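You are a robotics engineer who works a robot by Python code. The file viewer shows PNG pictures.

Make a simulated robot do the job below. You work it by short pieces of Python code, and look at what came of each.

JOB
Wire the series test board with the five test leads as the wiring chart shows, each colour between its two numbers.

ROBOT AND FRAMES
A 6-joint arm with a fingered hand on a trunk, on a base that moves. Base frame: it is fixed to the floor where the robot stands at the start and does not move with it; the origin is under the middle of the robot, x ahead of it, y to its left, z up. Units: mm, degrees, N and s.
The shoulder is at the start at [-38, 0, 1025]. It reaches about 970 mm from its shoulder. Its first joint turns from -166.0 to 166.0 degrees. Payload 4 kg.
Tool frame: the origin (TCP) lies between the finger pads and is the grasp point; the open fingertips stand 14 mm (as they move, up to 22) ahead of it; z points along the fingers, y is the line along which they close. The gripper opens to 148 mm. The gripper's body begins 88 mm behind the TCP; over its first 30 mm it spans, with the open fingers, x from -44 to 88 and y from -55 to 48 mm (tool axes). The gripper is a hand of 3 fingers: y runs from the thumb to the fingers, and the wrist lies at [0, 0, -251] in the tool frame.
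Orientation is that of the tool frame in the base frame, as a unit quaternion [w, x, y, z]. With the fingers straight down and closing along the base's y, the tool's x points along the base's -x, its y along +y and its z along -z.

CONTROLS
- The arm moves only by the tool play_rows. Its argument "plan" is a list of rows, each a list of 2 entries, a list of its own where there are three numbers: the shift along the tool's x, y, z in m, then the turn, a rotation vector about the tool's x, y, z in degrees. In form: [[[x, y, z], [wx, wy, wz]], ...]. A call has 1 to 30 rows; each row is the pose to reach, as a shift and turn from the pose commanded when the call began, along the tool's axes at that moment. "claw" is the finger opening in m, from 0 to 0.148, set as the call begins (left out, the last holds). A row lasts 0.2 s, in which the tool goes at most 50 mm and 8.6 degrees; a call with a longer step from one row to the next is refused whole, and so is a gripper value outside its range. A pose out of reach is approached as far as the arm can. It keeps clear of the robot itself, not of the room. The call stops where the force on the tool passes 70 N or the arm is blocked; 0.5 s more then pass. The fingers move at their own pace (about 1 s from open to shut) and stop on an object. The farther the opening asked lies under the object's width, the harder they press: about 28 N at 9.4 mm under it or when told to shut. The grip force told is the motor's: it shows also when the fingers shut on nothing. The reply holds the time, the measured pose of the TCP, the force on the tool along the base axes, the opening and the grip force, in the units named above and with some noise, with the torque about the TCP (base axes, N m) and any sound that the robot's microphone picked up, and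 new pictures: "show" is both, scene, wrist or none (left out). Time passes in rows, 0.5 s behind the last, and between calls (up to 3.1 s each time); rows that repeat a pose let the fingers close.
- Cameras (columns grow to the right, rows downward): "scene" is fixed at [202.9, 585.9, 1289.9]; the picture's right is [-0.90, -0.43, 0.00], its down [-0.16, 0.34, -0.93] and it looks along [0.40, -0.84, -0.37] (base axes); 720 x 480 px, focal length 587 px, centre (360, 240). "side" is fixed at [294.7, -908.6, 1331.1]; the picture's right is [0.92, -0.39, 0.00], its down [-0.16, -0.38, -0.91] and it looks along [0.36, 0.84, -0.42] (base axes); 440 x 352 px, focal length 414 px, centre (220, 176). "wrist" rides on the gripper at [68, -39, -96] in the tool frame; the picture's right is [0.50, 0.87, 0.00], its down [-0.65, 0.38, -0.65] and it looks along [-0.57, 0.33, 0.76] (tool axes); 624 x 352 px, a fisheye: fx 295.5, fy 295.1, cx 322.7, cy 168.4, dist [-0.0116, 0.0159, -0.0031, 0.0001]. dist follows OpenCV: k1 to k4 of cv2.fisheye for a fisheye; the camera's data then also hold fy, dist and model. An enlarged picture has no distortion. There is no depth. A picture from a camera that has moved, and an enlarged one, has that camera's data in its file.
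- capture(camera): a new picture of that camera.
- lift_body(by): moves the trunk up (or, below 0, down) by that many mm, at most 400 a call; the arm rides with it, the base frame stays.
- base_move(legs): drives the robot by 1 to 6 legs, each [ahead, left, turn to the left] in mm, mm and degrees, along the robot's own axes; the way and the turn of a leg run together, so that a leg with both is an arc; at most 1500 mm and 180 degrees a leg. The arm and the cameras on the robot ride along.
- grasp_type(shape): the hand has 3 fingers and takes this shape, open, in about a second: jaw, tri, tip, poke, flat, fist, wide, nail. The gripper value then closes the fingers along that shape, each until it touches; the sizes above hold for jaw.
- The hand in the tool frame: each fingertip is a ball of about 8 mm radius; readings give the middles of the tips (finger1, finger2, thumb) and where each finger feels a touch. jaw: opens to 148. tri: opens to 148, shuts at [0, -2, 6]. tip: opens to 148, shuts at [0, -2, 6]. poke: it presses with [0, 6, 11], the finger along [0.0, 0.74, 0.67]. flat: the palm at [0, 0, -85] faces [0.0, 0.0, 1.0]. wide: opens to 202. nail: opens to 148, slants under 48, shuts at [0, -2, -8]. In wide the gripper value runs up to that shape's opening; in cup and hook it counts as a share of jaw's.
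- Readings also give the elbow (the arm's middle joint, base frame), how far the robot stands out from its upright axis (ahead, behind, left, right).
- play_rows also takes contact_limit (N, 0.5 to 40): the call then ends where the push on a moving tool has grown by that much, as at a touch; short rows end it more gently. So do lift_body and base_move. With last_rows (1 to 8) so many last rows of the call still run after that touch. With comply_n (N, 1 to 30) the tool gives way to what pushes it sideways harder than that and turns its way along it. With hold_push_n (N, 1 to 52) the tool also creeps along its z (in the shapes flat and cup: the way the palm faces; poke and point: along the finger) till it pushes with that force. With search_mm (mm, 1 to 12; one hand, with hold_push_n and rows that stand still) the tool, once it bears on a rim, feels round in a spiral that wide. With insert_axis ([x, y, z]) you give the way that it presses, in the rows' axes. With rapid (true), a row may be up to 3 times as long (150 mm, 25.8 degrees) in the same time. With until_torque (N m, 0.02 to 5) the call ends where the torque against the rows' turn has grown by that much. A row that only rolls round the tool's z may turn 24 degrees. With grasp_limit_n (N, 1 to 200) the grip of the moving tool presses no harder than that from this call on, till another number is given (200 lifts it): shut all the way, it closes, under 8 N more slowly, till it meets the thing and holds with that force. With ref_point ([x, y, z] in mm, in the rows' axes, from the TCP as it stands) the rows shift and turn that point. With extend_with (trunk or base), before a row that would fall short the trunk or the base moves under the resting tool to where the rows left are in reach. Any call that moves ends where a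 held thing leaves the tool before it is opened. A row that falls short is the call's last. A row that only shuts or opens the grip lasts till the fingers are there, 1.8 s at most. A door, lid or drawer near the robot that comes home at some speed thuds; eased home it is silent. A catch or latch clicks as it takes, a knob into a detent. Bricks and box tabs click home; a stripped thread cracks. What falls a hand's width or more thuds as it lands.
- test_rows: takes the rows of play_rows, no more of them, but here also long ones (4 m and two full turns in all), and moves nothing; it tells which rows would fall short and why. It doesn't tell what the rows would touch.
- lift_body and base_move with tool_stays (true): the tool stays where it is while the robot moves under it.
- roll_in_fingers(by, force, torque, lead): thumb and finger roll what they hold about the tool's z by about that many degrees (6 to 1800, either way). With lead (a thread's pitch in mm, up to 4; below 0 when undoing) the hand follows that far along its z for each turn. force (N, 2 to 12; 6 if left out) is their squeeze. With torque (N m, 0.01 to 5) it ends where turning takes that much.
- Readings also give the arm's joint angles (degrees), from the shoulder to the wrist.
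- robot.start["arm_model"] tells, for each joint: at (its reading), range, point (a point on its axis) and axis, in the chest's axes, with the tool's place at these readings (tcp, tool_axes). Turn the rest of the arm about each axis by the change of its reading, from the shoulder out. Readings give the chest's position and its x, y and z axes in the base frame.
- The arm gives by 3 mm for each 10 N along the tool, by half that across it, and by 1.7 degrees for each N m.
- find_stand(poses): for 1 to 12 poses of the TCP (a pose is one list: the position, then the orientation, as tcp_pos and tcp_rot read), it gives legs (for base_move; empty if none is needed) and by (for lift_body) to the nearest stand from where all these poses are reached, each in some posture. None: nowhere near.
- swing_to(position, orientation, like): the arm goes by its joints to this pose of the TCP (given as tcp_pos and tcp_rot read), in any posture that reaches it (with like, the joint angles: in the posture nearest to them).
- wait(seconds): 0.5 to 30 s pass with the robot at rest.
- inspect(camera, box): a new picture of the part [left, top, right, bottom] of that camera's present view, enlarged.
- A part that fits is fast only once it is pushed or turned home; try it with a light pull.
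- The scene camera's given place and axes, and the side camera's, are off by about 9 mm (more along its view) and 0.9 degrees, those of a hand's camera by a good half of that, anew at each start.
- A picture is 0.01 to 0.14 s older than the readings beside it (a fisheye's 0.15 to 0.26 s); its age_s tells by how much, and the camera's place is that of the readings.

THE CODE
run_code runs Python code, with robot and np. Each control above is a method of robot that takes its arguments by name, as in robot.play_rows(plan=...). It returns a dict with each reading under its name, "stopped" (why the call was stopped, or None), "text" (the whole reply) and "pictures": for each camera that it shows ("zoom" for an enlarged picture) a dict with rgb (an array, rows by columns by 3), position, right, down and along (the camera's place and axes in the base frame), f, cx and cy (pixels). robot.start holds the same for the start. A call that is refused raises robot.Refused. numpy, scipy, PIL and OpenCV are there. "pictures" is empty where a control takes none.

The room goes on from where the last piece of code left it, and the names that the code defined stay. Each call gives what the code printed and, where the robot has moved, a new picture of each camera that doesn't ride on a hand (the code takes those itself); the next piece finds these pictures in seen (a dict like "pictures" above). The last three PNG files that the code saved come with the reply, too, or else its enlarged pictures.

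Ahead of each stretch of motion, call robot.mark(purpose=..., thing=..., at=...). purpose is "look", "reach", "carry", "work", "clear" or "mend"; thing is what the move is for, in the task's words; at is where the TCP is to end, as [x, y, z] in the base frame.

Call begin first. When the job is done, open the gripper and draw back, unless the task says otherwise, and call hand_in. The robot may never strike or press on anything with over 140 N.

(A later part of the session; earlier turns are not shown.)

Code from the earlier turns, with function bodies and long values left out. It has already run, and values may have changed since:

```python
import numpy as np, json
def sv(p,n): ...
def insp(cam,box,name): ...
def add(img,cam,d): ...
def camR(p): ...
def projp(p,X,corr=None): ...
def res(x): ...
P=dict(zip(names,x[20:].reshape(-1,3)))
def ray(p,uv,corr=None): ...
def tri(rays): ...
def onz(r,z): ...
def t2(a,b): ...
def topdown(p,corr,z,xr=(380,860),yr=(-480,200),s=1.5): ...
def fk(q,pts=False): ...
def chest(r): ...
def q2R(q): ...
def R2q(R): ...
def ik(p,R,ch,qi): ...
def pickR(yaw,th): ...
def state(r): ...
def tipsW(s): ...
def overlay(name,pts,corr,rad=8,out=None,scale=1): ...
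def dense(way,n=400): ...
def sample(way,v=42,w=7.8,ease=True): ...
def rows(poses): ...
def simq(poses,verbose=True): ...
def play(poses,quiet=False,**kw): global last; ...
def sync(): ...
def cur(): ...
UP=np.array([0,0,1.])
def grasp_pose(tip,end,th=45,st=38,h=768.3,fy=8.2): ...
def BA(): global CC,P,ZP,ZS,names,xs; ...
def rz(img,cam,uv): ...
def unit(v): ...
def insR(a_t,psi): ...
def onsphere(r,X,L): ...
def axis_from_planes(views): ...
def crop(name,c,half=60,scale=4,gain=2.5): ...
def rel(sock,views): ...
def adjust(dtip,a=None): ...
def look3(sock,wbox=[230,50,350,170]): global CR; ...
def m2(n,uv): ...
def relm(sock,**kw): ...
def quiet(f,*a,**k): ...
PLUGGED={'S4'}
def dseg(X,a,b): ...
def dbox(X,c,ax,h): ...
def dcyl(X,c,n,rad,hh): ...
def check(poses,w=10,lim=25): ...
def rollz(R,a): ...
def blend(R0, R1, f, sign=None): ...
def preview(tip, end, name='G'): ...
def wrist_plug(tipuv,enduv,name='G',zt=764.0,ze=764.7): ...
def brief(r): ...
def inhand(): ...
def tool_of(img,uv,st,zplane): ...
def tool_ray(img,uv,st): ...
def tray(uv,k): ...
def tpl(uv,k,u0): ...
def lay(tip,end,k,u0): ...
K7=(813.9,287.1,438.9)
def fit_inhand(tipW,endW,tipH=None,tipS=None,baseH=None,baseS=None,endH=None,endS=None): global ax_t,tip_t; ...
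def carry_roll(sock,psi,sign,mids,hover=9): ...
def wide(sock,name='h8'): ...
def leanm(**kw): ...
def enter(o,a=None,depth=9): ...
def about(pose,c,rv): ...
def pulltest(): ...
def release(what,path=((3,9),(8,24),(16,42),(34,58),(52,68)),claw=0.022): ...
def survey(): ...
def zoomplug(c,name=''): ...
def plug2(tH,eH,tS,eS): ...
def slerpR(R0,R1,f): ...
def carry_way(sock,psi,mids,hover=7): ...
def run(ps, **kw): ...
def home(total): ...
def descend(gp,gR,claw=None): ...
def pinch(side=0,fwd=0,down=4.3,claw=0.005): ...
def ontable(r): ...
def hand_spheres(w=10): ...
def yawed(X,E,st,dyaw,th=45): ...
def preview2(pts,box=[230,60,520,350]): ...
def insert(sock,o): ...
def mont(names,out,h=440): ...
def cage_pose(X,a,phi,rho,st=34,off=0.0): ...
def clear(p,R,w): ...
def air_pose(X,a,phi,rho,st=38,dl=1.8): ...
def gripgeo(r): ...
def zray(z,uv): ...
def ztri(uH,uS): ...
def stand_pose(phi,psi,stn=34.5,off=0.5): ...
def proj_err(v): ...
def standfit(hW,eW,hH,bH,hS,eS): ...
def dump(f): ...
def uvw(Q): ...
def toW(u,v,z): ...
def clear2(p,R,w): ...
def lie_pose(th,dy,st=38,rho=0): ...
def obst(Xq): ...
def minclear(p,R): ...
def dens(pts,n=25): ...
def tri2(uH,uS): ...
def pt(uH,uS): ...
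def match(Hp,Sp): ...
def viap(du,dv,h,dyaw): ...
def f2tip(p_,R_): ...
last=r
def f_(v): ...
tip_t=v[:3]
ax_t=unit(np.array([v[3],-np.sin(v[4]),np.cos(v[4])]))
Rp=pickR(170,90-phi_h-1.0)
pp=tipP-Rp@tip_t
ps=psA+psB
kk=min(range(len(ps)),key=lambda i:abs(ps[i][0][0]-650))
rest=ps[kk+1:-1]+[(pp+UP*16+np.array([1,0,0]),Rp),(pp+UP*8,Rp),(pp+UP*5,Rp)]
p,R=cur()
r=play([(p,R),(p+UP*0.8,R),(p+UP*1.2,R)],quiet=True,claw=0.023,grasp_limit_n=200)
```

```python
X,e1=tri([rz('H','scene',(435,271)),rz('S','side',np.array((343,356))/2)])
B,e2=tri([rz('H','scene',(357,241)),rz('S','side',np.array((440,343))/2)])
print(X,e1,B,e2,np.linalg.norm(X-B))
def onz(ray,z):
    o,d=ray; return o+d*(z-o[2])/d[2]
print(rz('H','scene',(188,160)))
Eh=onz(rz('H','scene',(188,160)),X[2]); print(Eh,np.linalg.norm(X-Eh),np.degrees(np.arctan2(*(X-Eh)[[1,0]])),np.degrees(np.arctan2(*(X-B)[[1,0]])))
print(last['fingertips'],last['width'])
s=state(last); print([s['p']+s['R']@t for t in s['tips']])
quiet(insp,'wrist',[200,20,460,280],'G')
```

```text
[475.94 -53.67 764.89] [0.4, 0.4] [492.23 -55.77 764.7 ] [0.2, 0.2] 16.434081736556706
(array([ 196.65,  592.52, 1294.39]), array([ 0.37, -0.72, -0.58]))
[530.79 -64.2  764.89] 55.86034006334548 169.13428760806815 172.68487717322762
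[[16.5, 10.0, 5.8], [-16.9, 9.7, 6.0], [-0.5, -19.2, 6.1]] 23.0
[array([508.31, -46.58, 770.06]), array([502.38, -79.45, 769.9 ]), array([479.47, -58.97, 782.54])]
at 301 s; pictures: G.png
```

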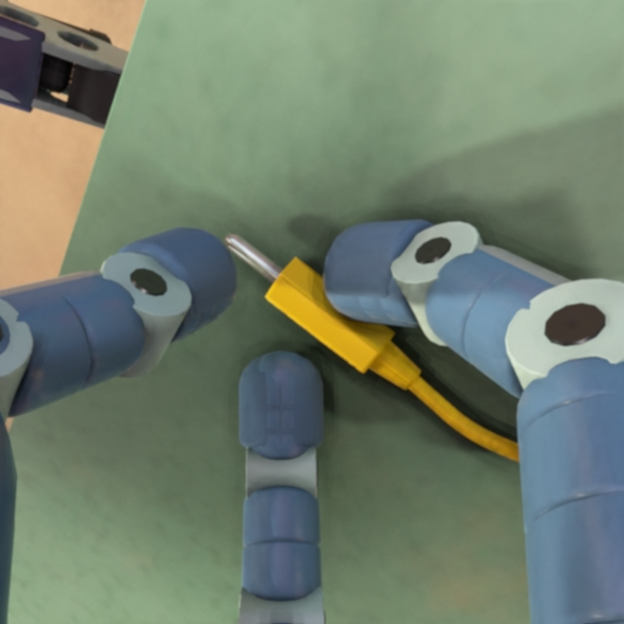

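```python
Xw=onz(rz('G','wrist',(227,236)),764.0); Ew=onz(rz('G','wrist',(415,381)),764.0)
d=Xw-Ew; print(Xw,Ew,np.linalg.norm(d),np.degrees(np.arctan2(d[1],d[0])))
X0,E0=X.copy(),Eh.copy()
X=(Xw*0.6+X0*0.4); yaw=np.radians(0.6*np.degrees(np.arctan2(d[1],d[0]))+0.4*170); a=np.array([np.cos(yaw),np.sin(yaw),0]); X[2]=764; E=X-54*a
gp,gR=yawed(X,E,38,0); print(X,E,gp,cur()[0])
p,R=cur()
way=[cur(),(p*0.6+gp*0.4+UP*0+[0,0,0],slerpR(R,gR,0.35)),(gp+UP*13,gR)]
way[1]=(np.r_[way[1][0][:2],p[2]+8],way[1][1])
ps=sample(way,v=12,w=6); check(ps,21,25)
for q,Q in ps:
    print(q, [np.round(q+Q@np.array(t),1) for t in ([16,9.7,6],[-16,9.7,6],[0,-18,6])])
```

```text
[473.73 -55.98 764.  ] [528.71 -64.5  764.  ] 55.63407518717509 171.1979884604461
[474.61 -55.06 764.  ] [527.91 -63.77 764.  ] [511.28 -61.05 777.33] [500.19 -61.62 778.9 ]
n 5 qmin [ 3. 34. 83.  4. 64.  4.  0.] qmax [  3.  45. 100.   5.  86.   4.   0.] step [0. 4. 5. 0. 7. 0. 0.] 
 qend [ 3.  44.9 83.5  5.  85.8  3.8  0. ]
{}
[502.16 -61.52 783.09] [array([510.3, -46.6, 773.2]), array([505. , -78.2, 773.1]), array([483.8, -58.4, 786.5])]
[505.41 -61.35 787.51] [array([512.7, -46.3, 777.1]), array([507.4, -77.9, 777.1]), array([487.4, -58.3, 792.6])]
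[508.33 -61.2  789.44] [array([514.6, -46. , 778.7]), array([509.4, -77.6, 778.7]), array([490.8, -58.3, 796.1])]
[510.44 -61.09 790.24] [array([516. , -45.8, 779.2]), array([510.8, -77.4, 779.2]), array([493.4, -58.3, 798.2])]
[511.28 -61.05 790.33] [array([516.4, -45.7, 779.2]), array([511.3, -77.3, 779.2]), array([494.5, -58.3, 798.8])]
at 301 s; pictures: none, as the robot has not moved
```

```python
robot.mark(purpose='reach',thing='second plug of the yellow test lead',at=[float(v) for v in gp])
r=play(ps,claw=0.023,quiet=True); brief(r)
preview2([X,X-a*16,X-a*44,E],box=[230,40,450,260])
```

```text
cmd-meas [ 0.98 -0.15 -0.47] [0.54 0.16 0.25]
{'stopped': None, 'tcp_pos': [510.3, -60.9, 790.8], 'ft_force': [-0.4, -0.3, -0.5], 'width': 23.0, 'grip_force': 0.1, 'fingertips': [[16.5, 10.0, 5.8], [-16.9, 9.7, 6.0], [-0.5, -19.2, 6.1]], 'touch': None, 'heard': None}
at 303 s; pictures: scene, side, G.png
```

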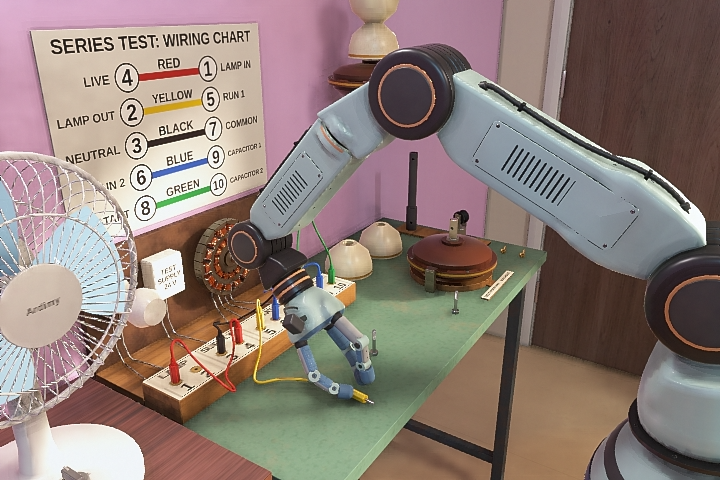

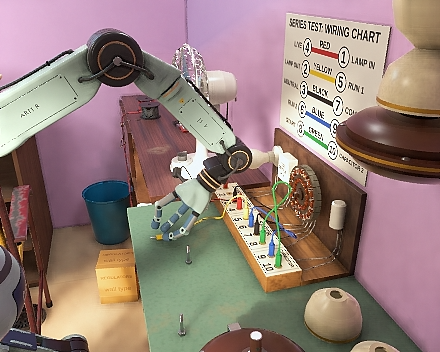

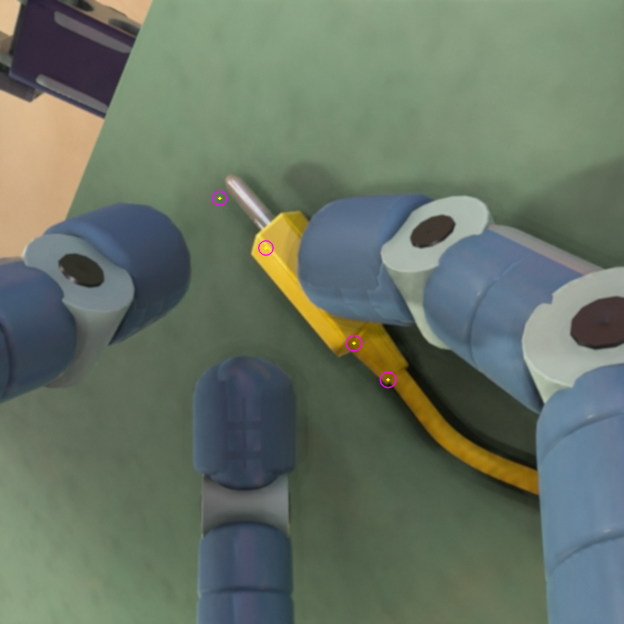

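```python
zoomplug(np.array([492,-57,764.]))
preview2([X,X-a*16,X-a*44,E],box=[230,40,450,260])
```

```text
at 303 s; pictures: H.png, S.png, G.png
```

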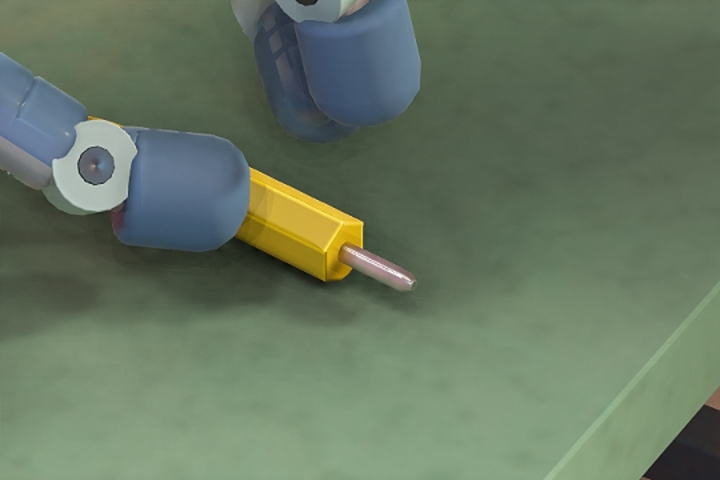

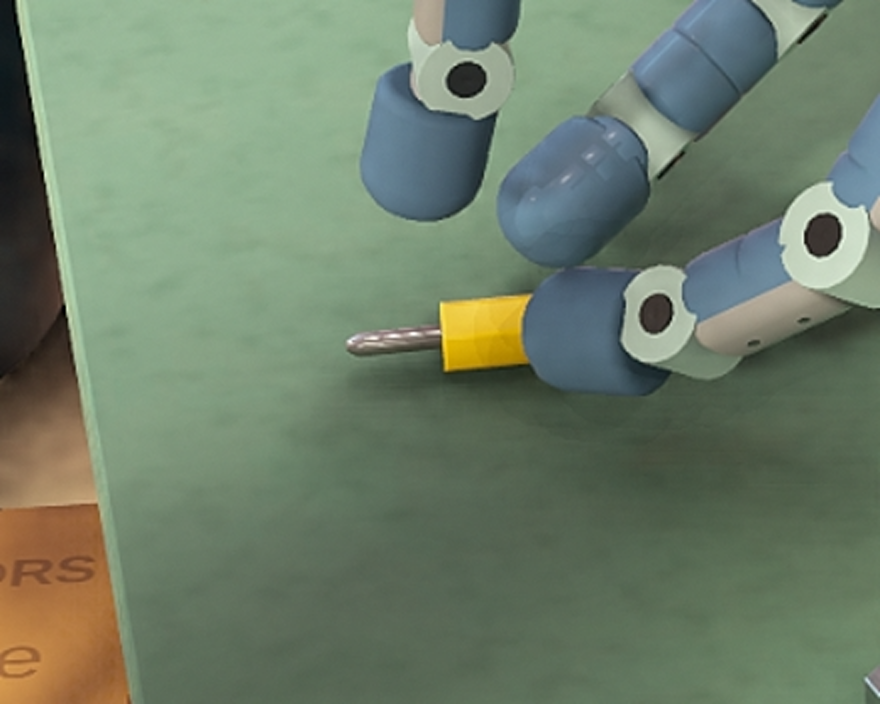

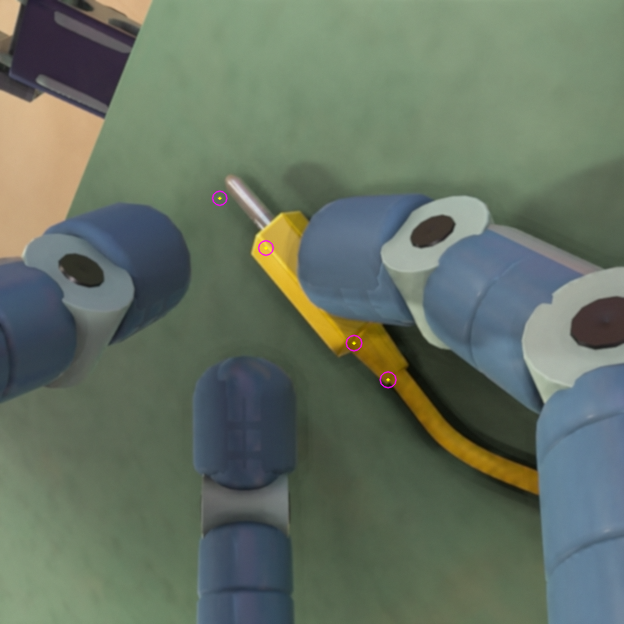

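```python
X1,e1=tri([rz('H','scene',(416,286)),rz('S','side',np.array((346,346))/2)])
B1,e2=tri([rz('H','scene',(341,253)),rz('S','side',np.array((442,336))/2)])
print(X1,e1,B1,e2,np.linalg.norm(X1-B1),np.degrees(np.arctan2(*(X1-B1)[[1,0]])))
Xw=onz(rz('G','wrist',(228,177)),764.0); Ew=onz(rz('G','wrist',(399,373)),764.0)
d=Xw-Ew; print(Xw,Ew,np.linalg.norm(d),np.degrees(np.arctan2(d[1],d[0])))
```

```text
[477.62 -49.34 763.94] [0.2, 0.2] [493.65 -52.3  763.81] [0.0, 0.0] 16.299390035009598 169.5347574865944
[474.51 -50.03 764.  ] [529.01 -61.18 764.  ] 55.62852970555835 168.42953399319927
at 303 s; pictures: none, as the robot has not moved
```

```python
X=np.array([475.8,-49.7,764.]); yaw=np.radians(168.9); a=np.array([np.cos(yaw),np.sin(yaw),0]); E=X-54*a
gp,gR=yawed(X,E,38,0); print(gp)
robot.mark(purpose='reach',thing='second plug of the yellow test lead',at=[float(v) for v in gp])
r=descend(gp,gR,claw=0.021); print(ontable(r))
zoomplug(np.array([492,-57,764.]))
```

```text
[512.26 -56.85 777.33]
cmd-meas [-0.22  0.06 -0.42] [0. 0. 0.]
{'stopped': "stopped in row 7: the force on the tool changed by as much as was asked; the commanded pose now lies on the row's line, as far along as the tool got", 'tcp_pos': [511.9, -56.7, 779.2], 'ft_force': [0.4, -0.2, 1.7], 'width': 20.9, 'grip_force': 0.0, 'fingertips': [[15.8, 8.0, 6.5], [-16.5, 9.0, 5.4], [-0.5, -19.2, 6.1]], 'touch': [[11.1, 12.4, 14.8], [-11.9, 11.9, 15.6], None], 'heard': None}
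True
at 304 s; pictures: scene, side, w7.png, H.png, S.png
```

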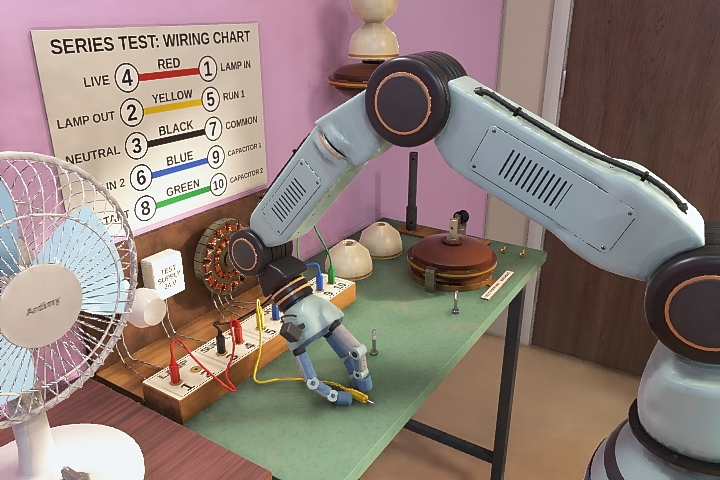

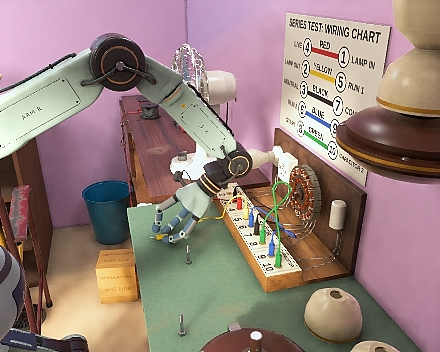

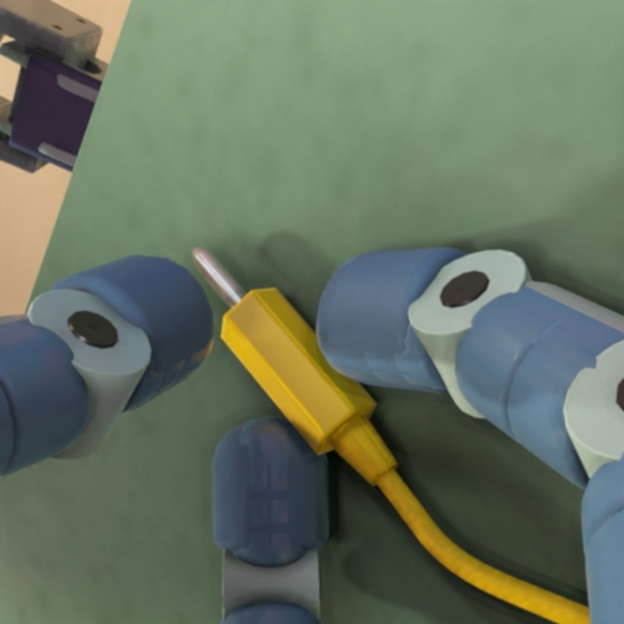

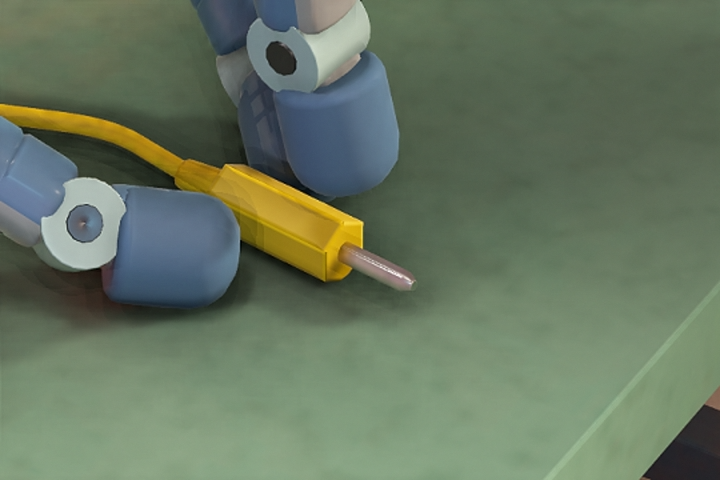

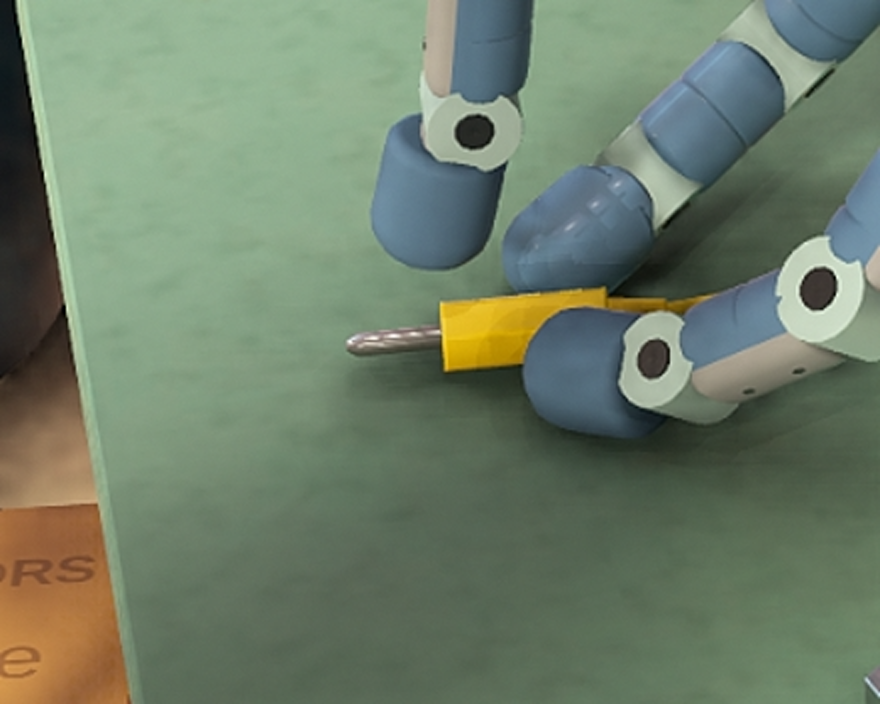

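```python
stn,lat,yw=lay((195,251),(386,477),K7,-13.5)
```

```text
len 55.2  station 36.8  lateral -1.30  yaw 1.2
at 304 s; pictures: none, as the robot has not moved
```

```python
robot.mark(purpose='reach',thing='second plug of the yellow test lead',at=[float(v) for v in cur()[0]])
r=pinch(side=float(np.clip(0.7*lat,-1.5,1.5)),fwd=-0.5)
inhand()
```

```text
cmd-meas [-0.1   0.17 -0.81] [0.12 0.1  0.04]
[512.1, -57.8, 777.3] [1.7, 0.4, 5.7]
cmd-meas [ 0.7   1.17 -0.61] [0.12 0.1  0.04]
{'stopped': None, 'tcp_pos': [511.3, -58.8, 780.4], 'ft_force': [0.3, 0.0, -0.2], 'width': 12.2, 'grip_force': 21.3, 'fingertips': [[10.4, 2.7, 3.6], [-9.0, 2.0, 2.8], [-0.6, -5.1, 0.6]], 'touch': [[4.7, 2.9, 7.8], [-3.7, 2.8, 6.5], None], 'heard': None}
cmd-meas [ 0.7  -1.43 -0.11] [0.12 0.1  0.04]
{'stopped': None, 'tcp_pos': [511.3, -56.2, 804.9], 'ft_force': [-0.7, 0.3, 0.3], 'width': 12.2, 'grip_force': 22.0, 'fingertips': [[10.4, 2.7, 3.6], [-9.0, 2.0, 2.8], [-0.6, -5.1, 0.6]], 'touch': [[4.7, 3.2, 6.3], [-5.2, 3.2, 6.9], None], 'heard': None}
at 308 s; pictures: scene, side, W.png, H.png, S.png
```

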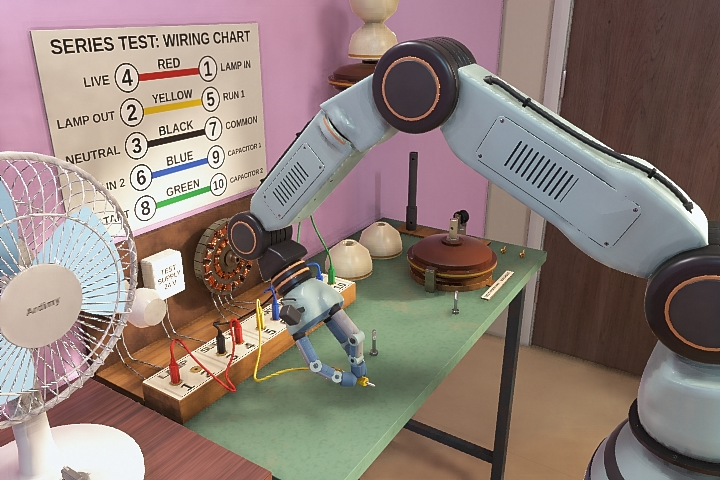

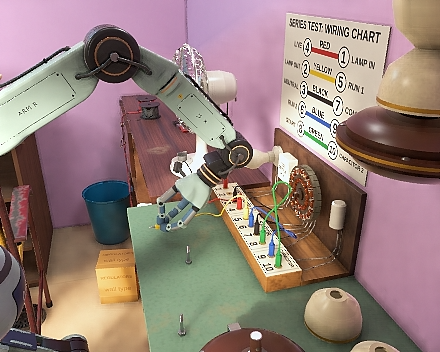

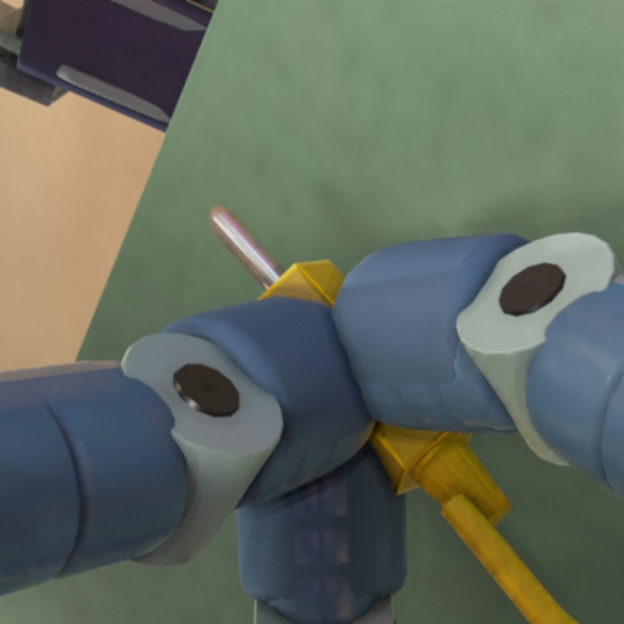

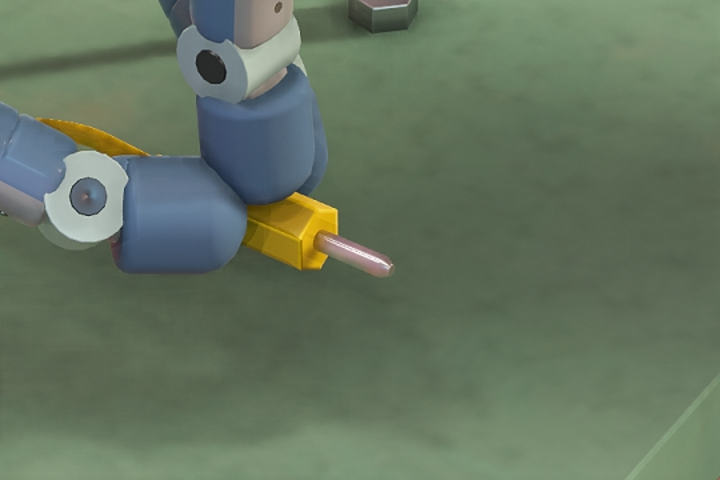

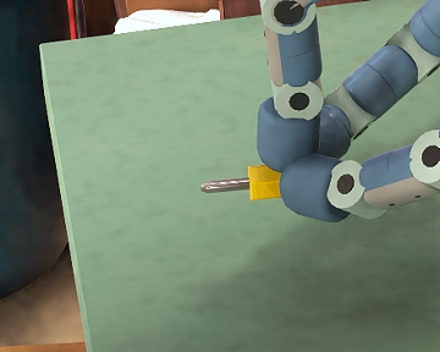

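```python
fit_inhand(np.array((214,209)),np.array((490,514)),tipH=np.array((395,270)),baseH=np.array((319,240)),tipS=np.array((201,188)),baseS=np.array((249,183)))
survey()
print(PLUGGED, {k:v for k,v in P.items() if k.startswith('S')})
```

```text
tip [ -1.29 -19.39  31.67] axis [-0.02 -0.71  0.7 ] phi 45.2 station 35.3 dw [ 1.    0.49 -1.97] rms 0.87
{'S10', 'S9', 'S4', 'S7', 'S8', 'S1', 'S6', 'S3', 'S5'} {'S1': array([733.82,  69.32, 798.98]), 'S10': array([ 685.98, -311.89,  799.04]), 'S2': array([729.18,  31.72, 798.97]), 'S3': array([722.8 , -20.04, 798.99]), 'S4': array([718.04, -57.6 , 799.01]), 'S5': array([ 711.41, -109.41,  799.04]), 'S6': array([ 706.78, -147.14,  799.02]), 'S7': array([ 702.08, -184.62,  799.01]), 'S8': array([ 697.24, -222.29,  799.09]), 'S9': array([ 690.71, -274.12,  799.07])}
at 308 s; pictures: h11.png, s11.png
```

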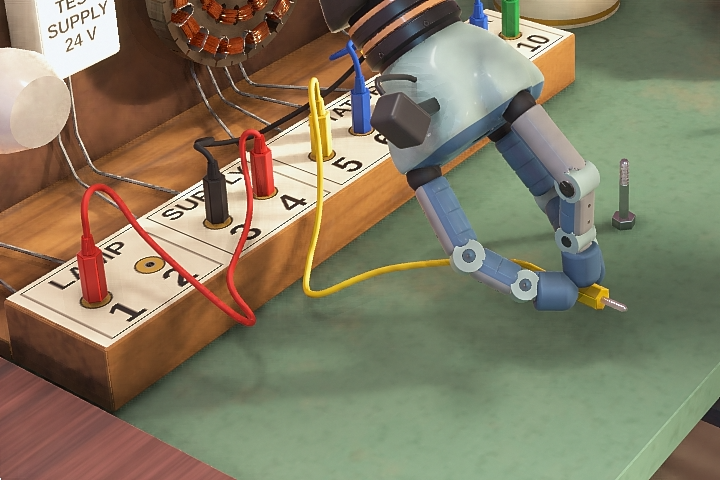

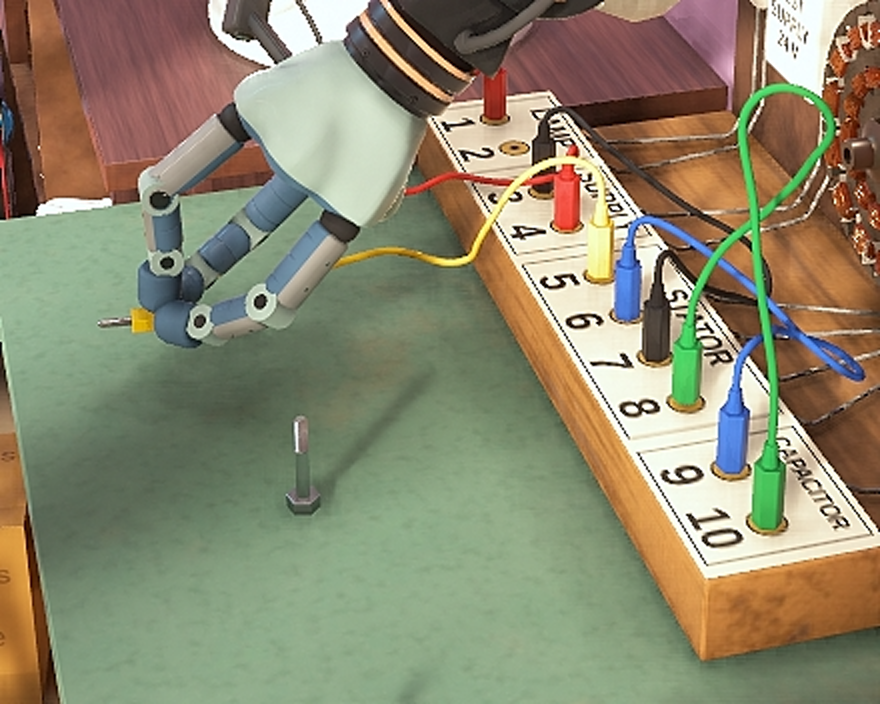

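```python
p,R=cur(); t0=p+R@tip_t
def plan_carry(psi):
    R1=insR(ax_t,psi); p1=P['S2']+UP*6.5-R1@tip_t
    way=[(p,R),(np.array([520,-50,835.]),slerpR(R,R1,0.12)),(np.array([565,-32,875.]),slerpR(R,R1,0.42)),(np.array([630,-5,905.]),slerpR(R,R1,0.78)),
         (p1+[-32,-12,68],slerpR(R,R1,0.97)),(p1+[-6,-2,45],R1),(p1+UP*20,R1),(p1,R1)]
    return way,p1,R1
for psi in (25,33,40):
    way,p1,R1=plan_carry(psi); ps=sample(way,v=24,w=6); print(psi,p1); check(ps,12,25)
way,p1,R1=plan_carry(33); ps=sample(way,v=24,w=6)
for q,Q in ps: print(np.round(q),np.round(q+Q@tip_t))
```

```text
25 [720.84  28.71 841.55]
n 21 qmin [  -2.   10.   86.    6.   16. -146.    0.] qmax [  3.  40. 119. 129.  84.   4.   0.] step [ 1.  5.  4. 25.  6. 27.  0.] 
 qend [  -1.6   26.2  113.6  128.6   20.8 -146.2    0. ]
{'strip': (16.8, 'finger', 20), 'plugS1': (12.8, 'finger', 20), 'plugS3': (19.8, 'finger', 20)}
33 [721.34  27.58 841.55]
n 21 qmin [   1.   11.   86.    6.   23. -136.    0.] qmax [  3.  40. 117. 110.  84.   4.   0.] step [ 1.  5.  4. 16.  5. 19.  0.] 
 qend [   1.3   27.3  111.1  109.8   25.3 -135.6    0. ]
{'strip': (16.8, 'finger', 20), 'plugS1': (14.2, 'finger', 20), 'plugS3': (21.5, 'finger', 20)}
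40 [721.9   26.66 841.55]
n 22 qmin [   1.   12.   86.    6.   29. -130.    0.] qmax [  5.  41. 114.  97.  84.   4.   0.] step [ 1.  4.  3. 12.  5. 15.  0.] 
 qend [   3.5   28.7  108.1   97.    29.9 -129.7    0. ]
{'strip': (16.8, 'finger', 21), 'plugS1': (15.7, 'finger', 21), 'plugS3': (20.1, 'finger', 21)}
[514. -55. 814.] [478. -50. 804.]
[518. -52. 830.] [484. -48. 816.]
[523. -48. 841.] [491. -45. 824.]
[531. -44. 850.] [500. -42. 830.]
[540. -41. 859.] [511. -39. 836.]
[551. -37. 866.] [523. -36. 840.]
[561. -34. 872.] [536. -33. 845.]
[571. -29. 879.] [549. -29. 849.]
[581. -25. 885.] [562. -25. 853.]
[591. -21. 891.] [575. -21. 857.]
[601. -17. 896.] [588. -16. 861.]
[612. -12. 901.] [603. -11. 865.]
[625.  -7. 904.] [619.  -6. 867.]
[640.  -1. 906.] [637.   0. 869.]
[656.   4. 908.] [657.   6. 871.]
[675.  11. 909.] [680.  14. 873.]
[697.  19. 907.] [704.  22. 870.]
[713.  25. 891.] [721.  29. 855.]
[721.  27. 869.] [729.  32. 833.]
[721.  28. 850.] [729.  32. 814.]
[721.  28. 842.] [729.  32. 805.]
at 308 s; pictures: none, as the robot has not moved
```

```python
way,p1,R1=plan_carry(35); p1=p1+UP*1.0; way[-1]=(p1,R1); ps=sample(way,v=24,w=6); check(ps,12,25)
robot.mark(purpose='carry',thing='second plug of the yellow test lead to socket 2',at=[float(v) for v in p1])
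r=run(ps+[ps[-1]])
wide('S2'); look3('S2')
```

```text
n 21 qmin [   1.   12.   86.    6.   24. -133.    0.] qmax [  3.  40. 116. 106.  84.   4.   0.] step [ 1.  5.  4. 15.  5. 18.  0.] 
 qend [   1.9   27.5  110.3  105.6   26.5 -133.4    0. ]
{'strip': (17.8, 'finger', 20), 'plugS1': (14.7, 'finger', 20), 'plugS3': (22.7, 'finger', 20)}
cmd-meas [0.29 0.91 0.15] [-0.31 -0.01  0.31]
{'stopped': None, 'tcp_pos': [721.2, 26.4, 842.4], 'ft_force': [1.0, -0.1, 0.5], 'width': 12.2, 'grip_force': 21.8, 'fingertips': [[8.6, 1.9, 2.6], [-9.0, 2.0, 2.8], [-0.6, -5.1, 0.6]], 'touch': [[4.7, 3.1, 6.9], [-4.2, 2.9, 7.0], None], 'heard': None}
at 312 s; pictures: scene, side, h8.png, m.png
```

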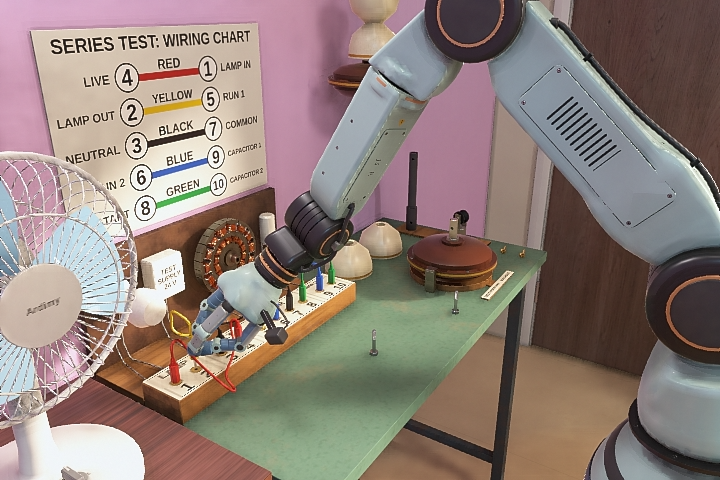

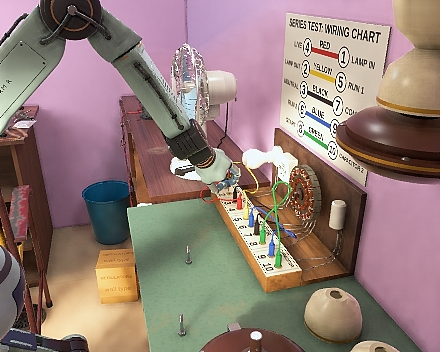

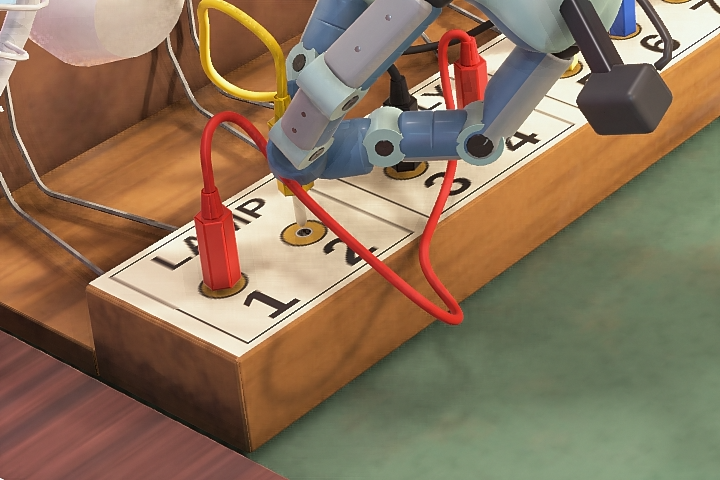

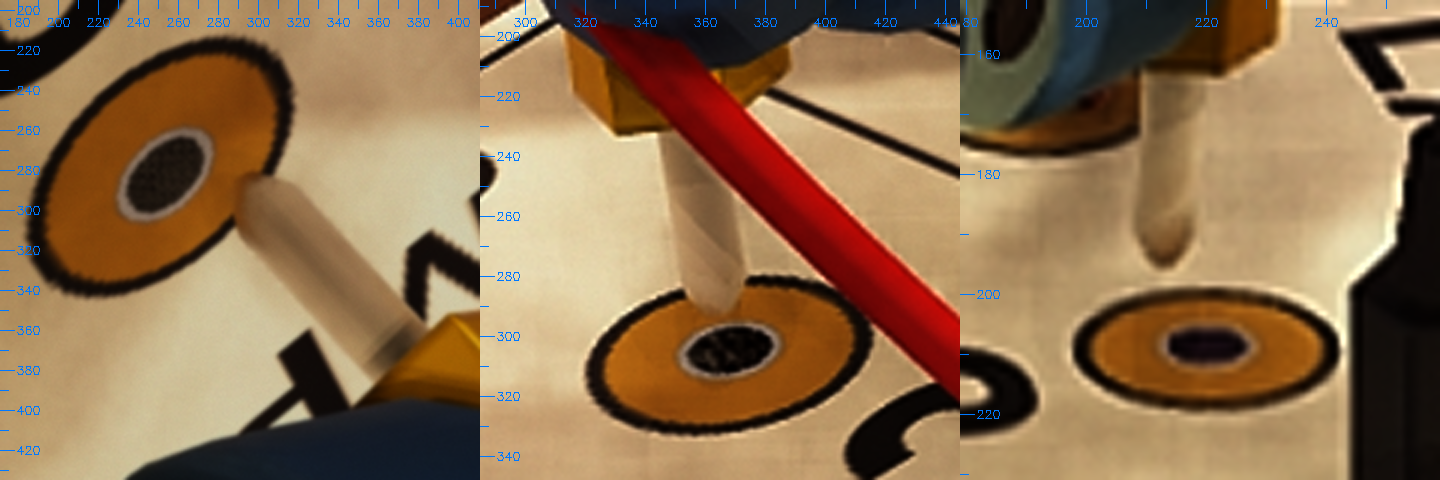

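```python
look3('S2')
```

```text
at 312 s; pictures: m.png
```

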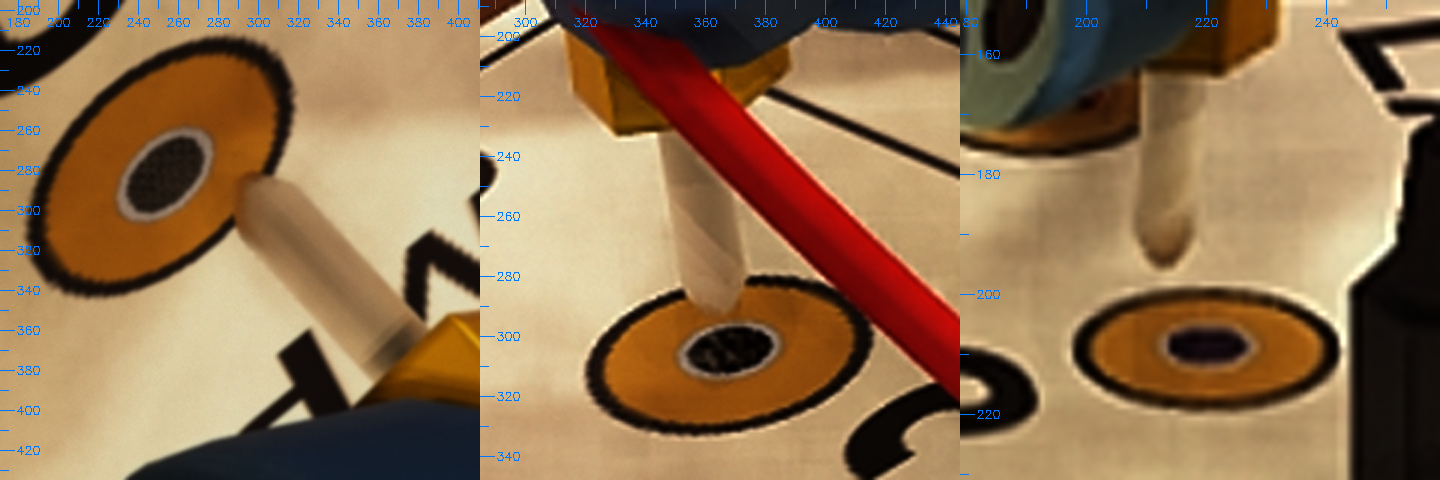

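```python
o=relm('S2',W=((246,185),(165,174)),H=((717,313),(730,349)),S=((1164,266),(1208,345)))
a_=leanm(W=((246,185),(402,350)),H=((717,313),(694,140)),S=((1164,266),(1175,72)))
s=state(last); print(s['R']@ax_t, s['p']+s['R']@tip_t-P['S2'])
```

```text
offset (array([-1.86,  2.71,  4.91]), [0.2, 0.1, 0.1])
axis [-0.03 -0.   -1.  ] [1.3  1.15 0.02]
[-0.    0.01 -1.  ] [-0.27 -0.76  7.37]
at 312 s; pictures: none, as the robot has not moved
```

```python
tgt=adjust([-o[0],-o[1],3-o[2]],a_)
robot.mark(purpose='carry',thing='second plug of the yellow test lead to socket 2',at=[float(v) for v in tgt[0]])
r=play(sample([cur(),tgt],v=4,w=2.2,ease=False)+[tgt],quiet=True); brief(r); look3('S2')
```

```text
cmd-meas [-0.04  1.59  1.27] [ 0.01 -0.09  0.26]
{'stopped': None, 'tcp_pos': [722.2, 23.0, 839.1], 'ft_force': [-0.5, 0.3, -0.7], 'width': 12.2, 'grip_force': 21.1, 'fingertips': [[8.6, 1.9, 2.6], [-9.0, 2.0, 2.8], [-0.6, -5.1, 0.6]], 'touch': [[5.0, 3.4, 7.5], [-5.2, 3.1, 7.2], None], 'heard': None}
at 313 s; pictures: scene, side, m.png
```

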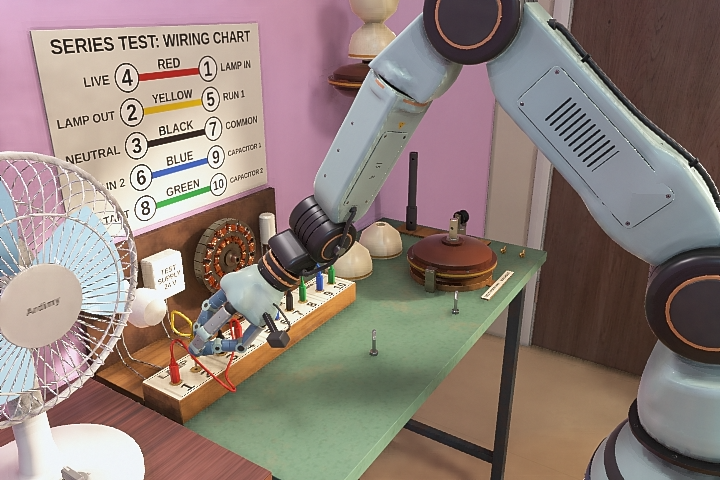

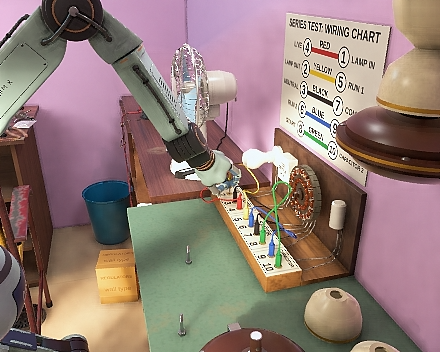

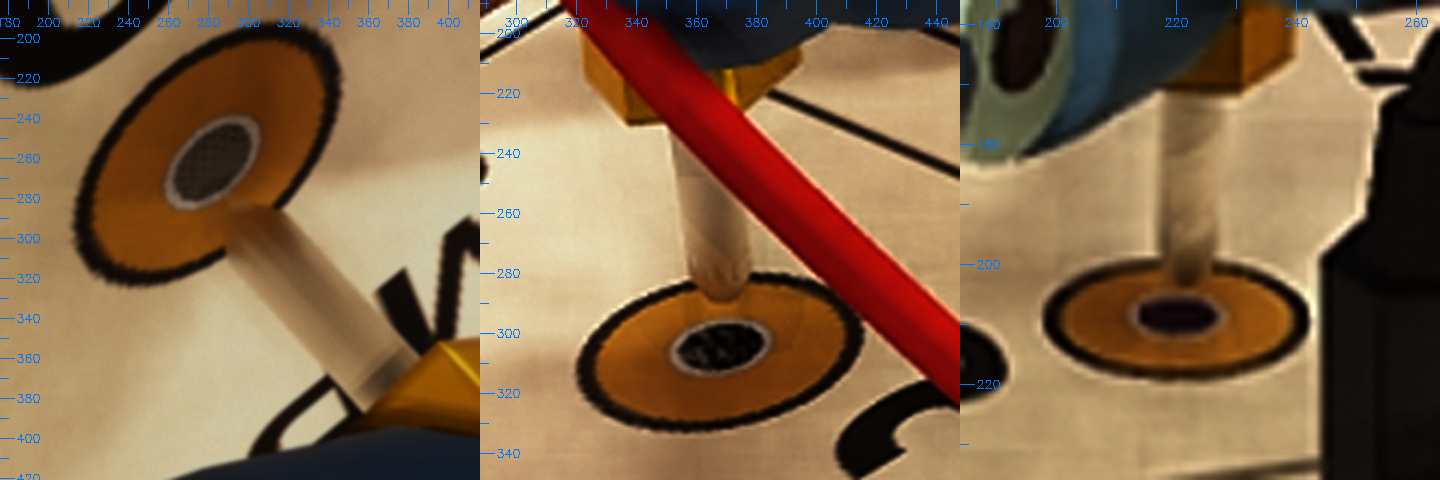

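```python
o=relm('S2',W=((237,211),(213,162)),H=((724,302),(721,346)),S=((1186,288),(1176,316)))
print(relm('S2',H=((724,302),(721,346)),S=((1186,288),(1176,316))))
look3('S2')
```

```text
offset (array([ 0.3 , -0.93,  2.63]), [0.3, 0.1, 0.2])
offset (array([ 0.25, -1.05,  2.49]), [0.0, 0.0])
[ 0.25 -1.05  2.49]
at 313 s; pictures: m.png
```

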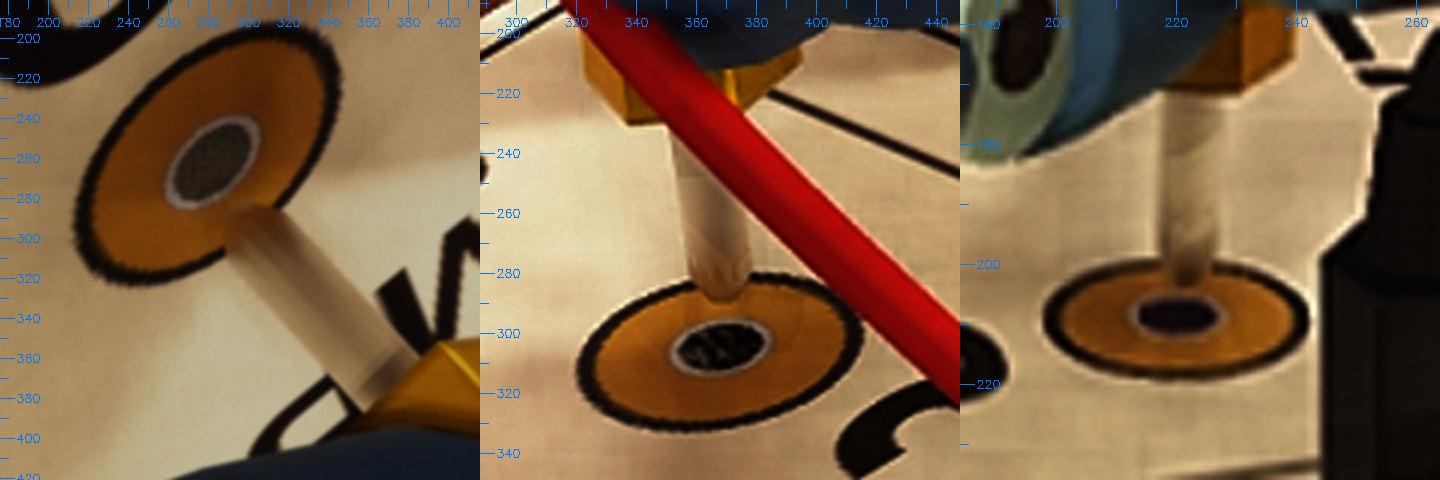

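```python
robot.mark(purpose='work',thing='press the yellow plug into socket 2',at=[float(v) for v in cur()[0]-UP*19])
insert('S2',np.array([0.3,-0.85,2.6]))
```

```text
cmd-meas [-0.38  0.47 -0.63] [-0.03 -0.07  0.31]
{'stopped': None, 'tcp_pos': [722.3, 24.8, 830.4], 'ft_force': [-0.7, 0.8, 4.2], 'width': 11.5, 'grip_force': 22.0, 'fingertips': [[9.3, 1.8, 4.0], [-9.0, 2.0, 2.8], [0.8, -3.7, 0.3]], 'touch': [[5.0, 3.2, 7.8], [-5.7, 2.5, 6.9], None], 'heard': None}
depth 6.100000000000023
cmd-meas [ 1.22  1.87 -6.13] [-0.18  0.42  0.32]
{'stopped': None, 'tcp_pos': [720.7, 23.4, 817.6], 'ft_force': [-3.1, -0.3, 16.2], 'width': 10.6, 'grip_force': 27.9, 'fingertips': [[9.8, 4.6, 3.4], [-8.5, 3.1, 3.8], [0.5, -1.7, -0.2]], 'touch': [[4.6, 4.4, 7.8], [-4.9, 4.9, 7.5], None], 'heard': 'snap'}
['heard: snap']
at 317 s; pictures: scene, side, h8.png, m.png
```

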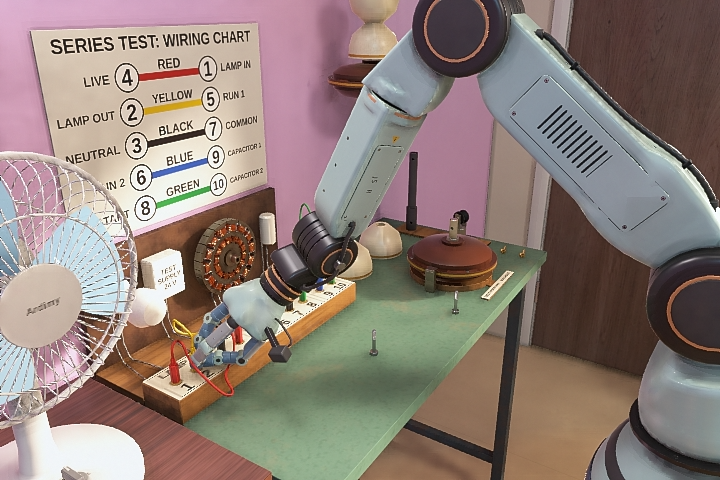

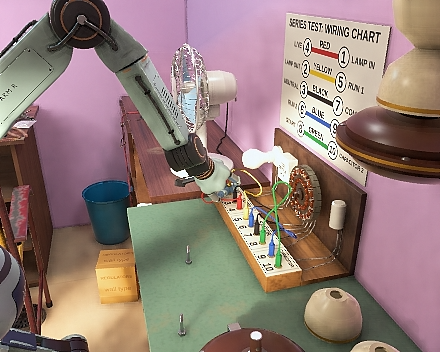

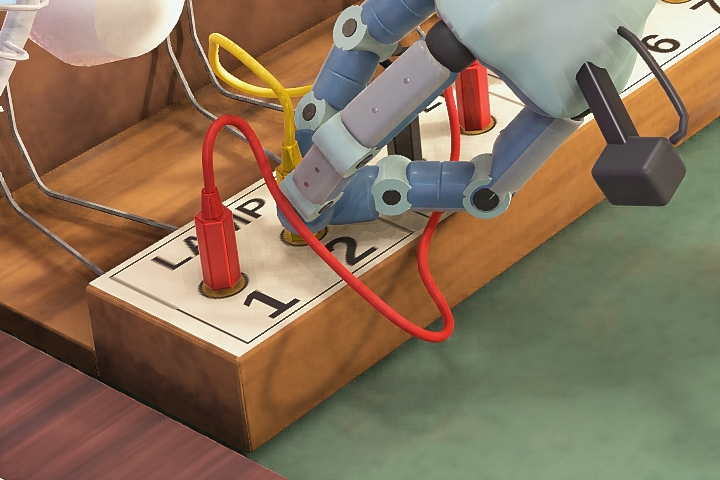

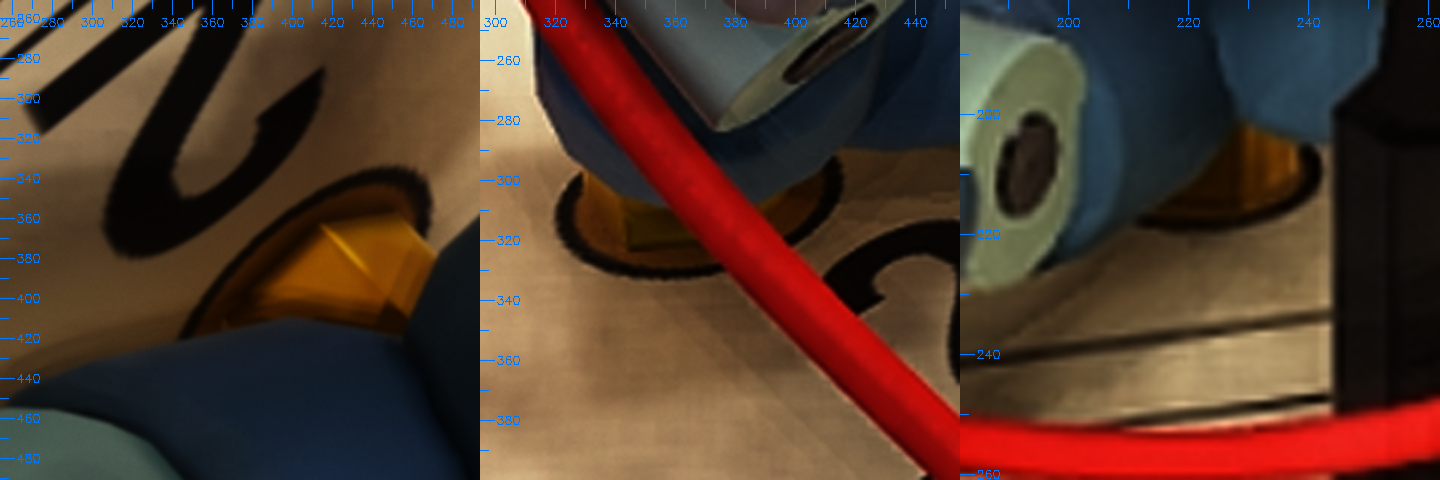

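```python
robot.mark(purpose='work',thing='light pull on the yellow plug in socket 2',at=[float(v) for v in cur()[0]+UP*8.7])
p,R=cur(); up=last['ft_force'][2]/2.1+1.0
r=play([(p+UP*z,R) for z in (up*0.55,up,up,up)],quiet=True); print('pull',r.get('mean force'),r['tcp_pos']); brief(r)
wide('S2'); look3('S2')
```

```text
cmd-meas [0.72 1.07 1.18] [ 0.03 -0.27  0.33]
pull [-1.87, -0.31, -1.93] [721.2, 24.2, 819.0]
{'stopped': None, 'tcp_pos': [721.2, 24.2, 819.0], 'ft_force': [-2.7, -1.7, -1.6], 'width': 10.3, 'grip_force': 28.2, 'fingertips': [[8.9, 2.2, 3.6], [-9.1, 1.9, 3.5], [0.5, -3.1, 0.2]], 'touch': [[5.2, 4.0, 7.9], [-5.2, 2.6, 8.1], None], 'heard': None}
at 318 s; pictures: scene, side, h8.png, m.png
```

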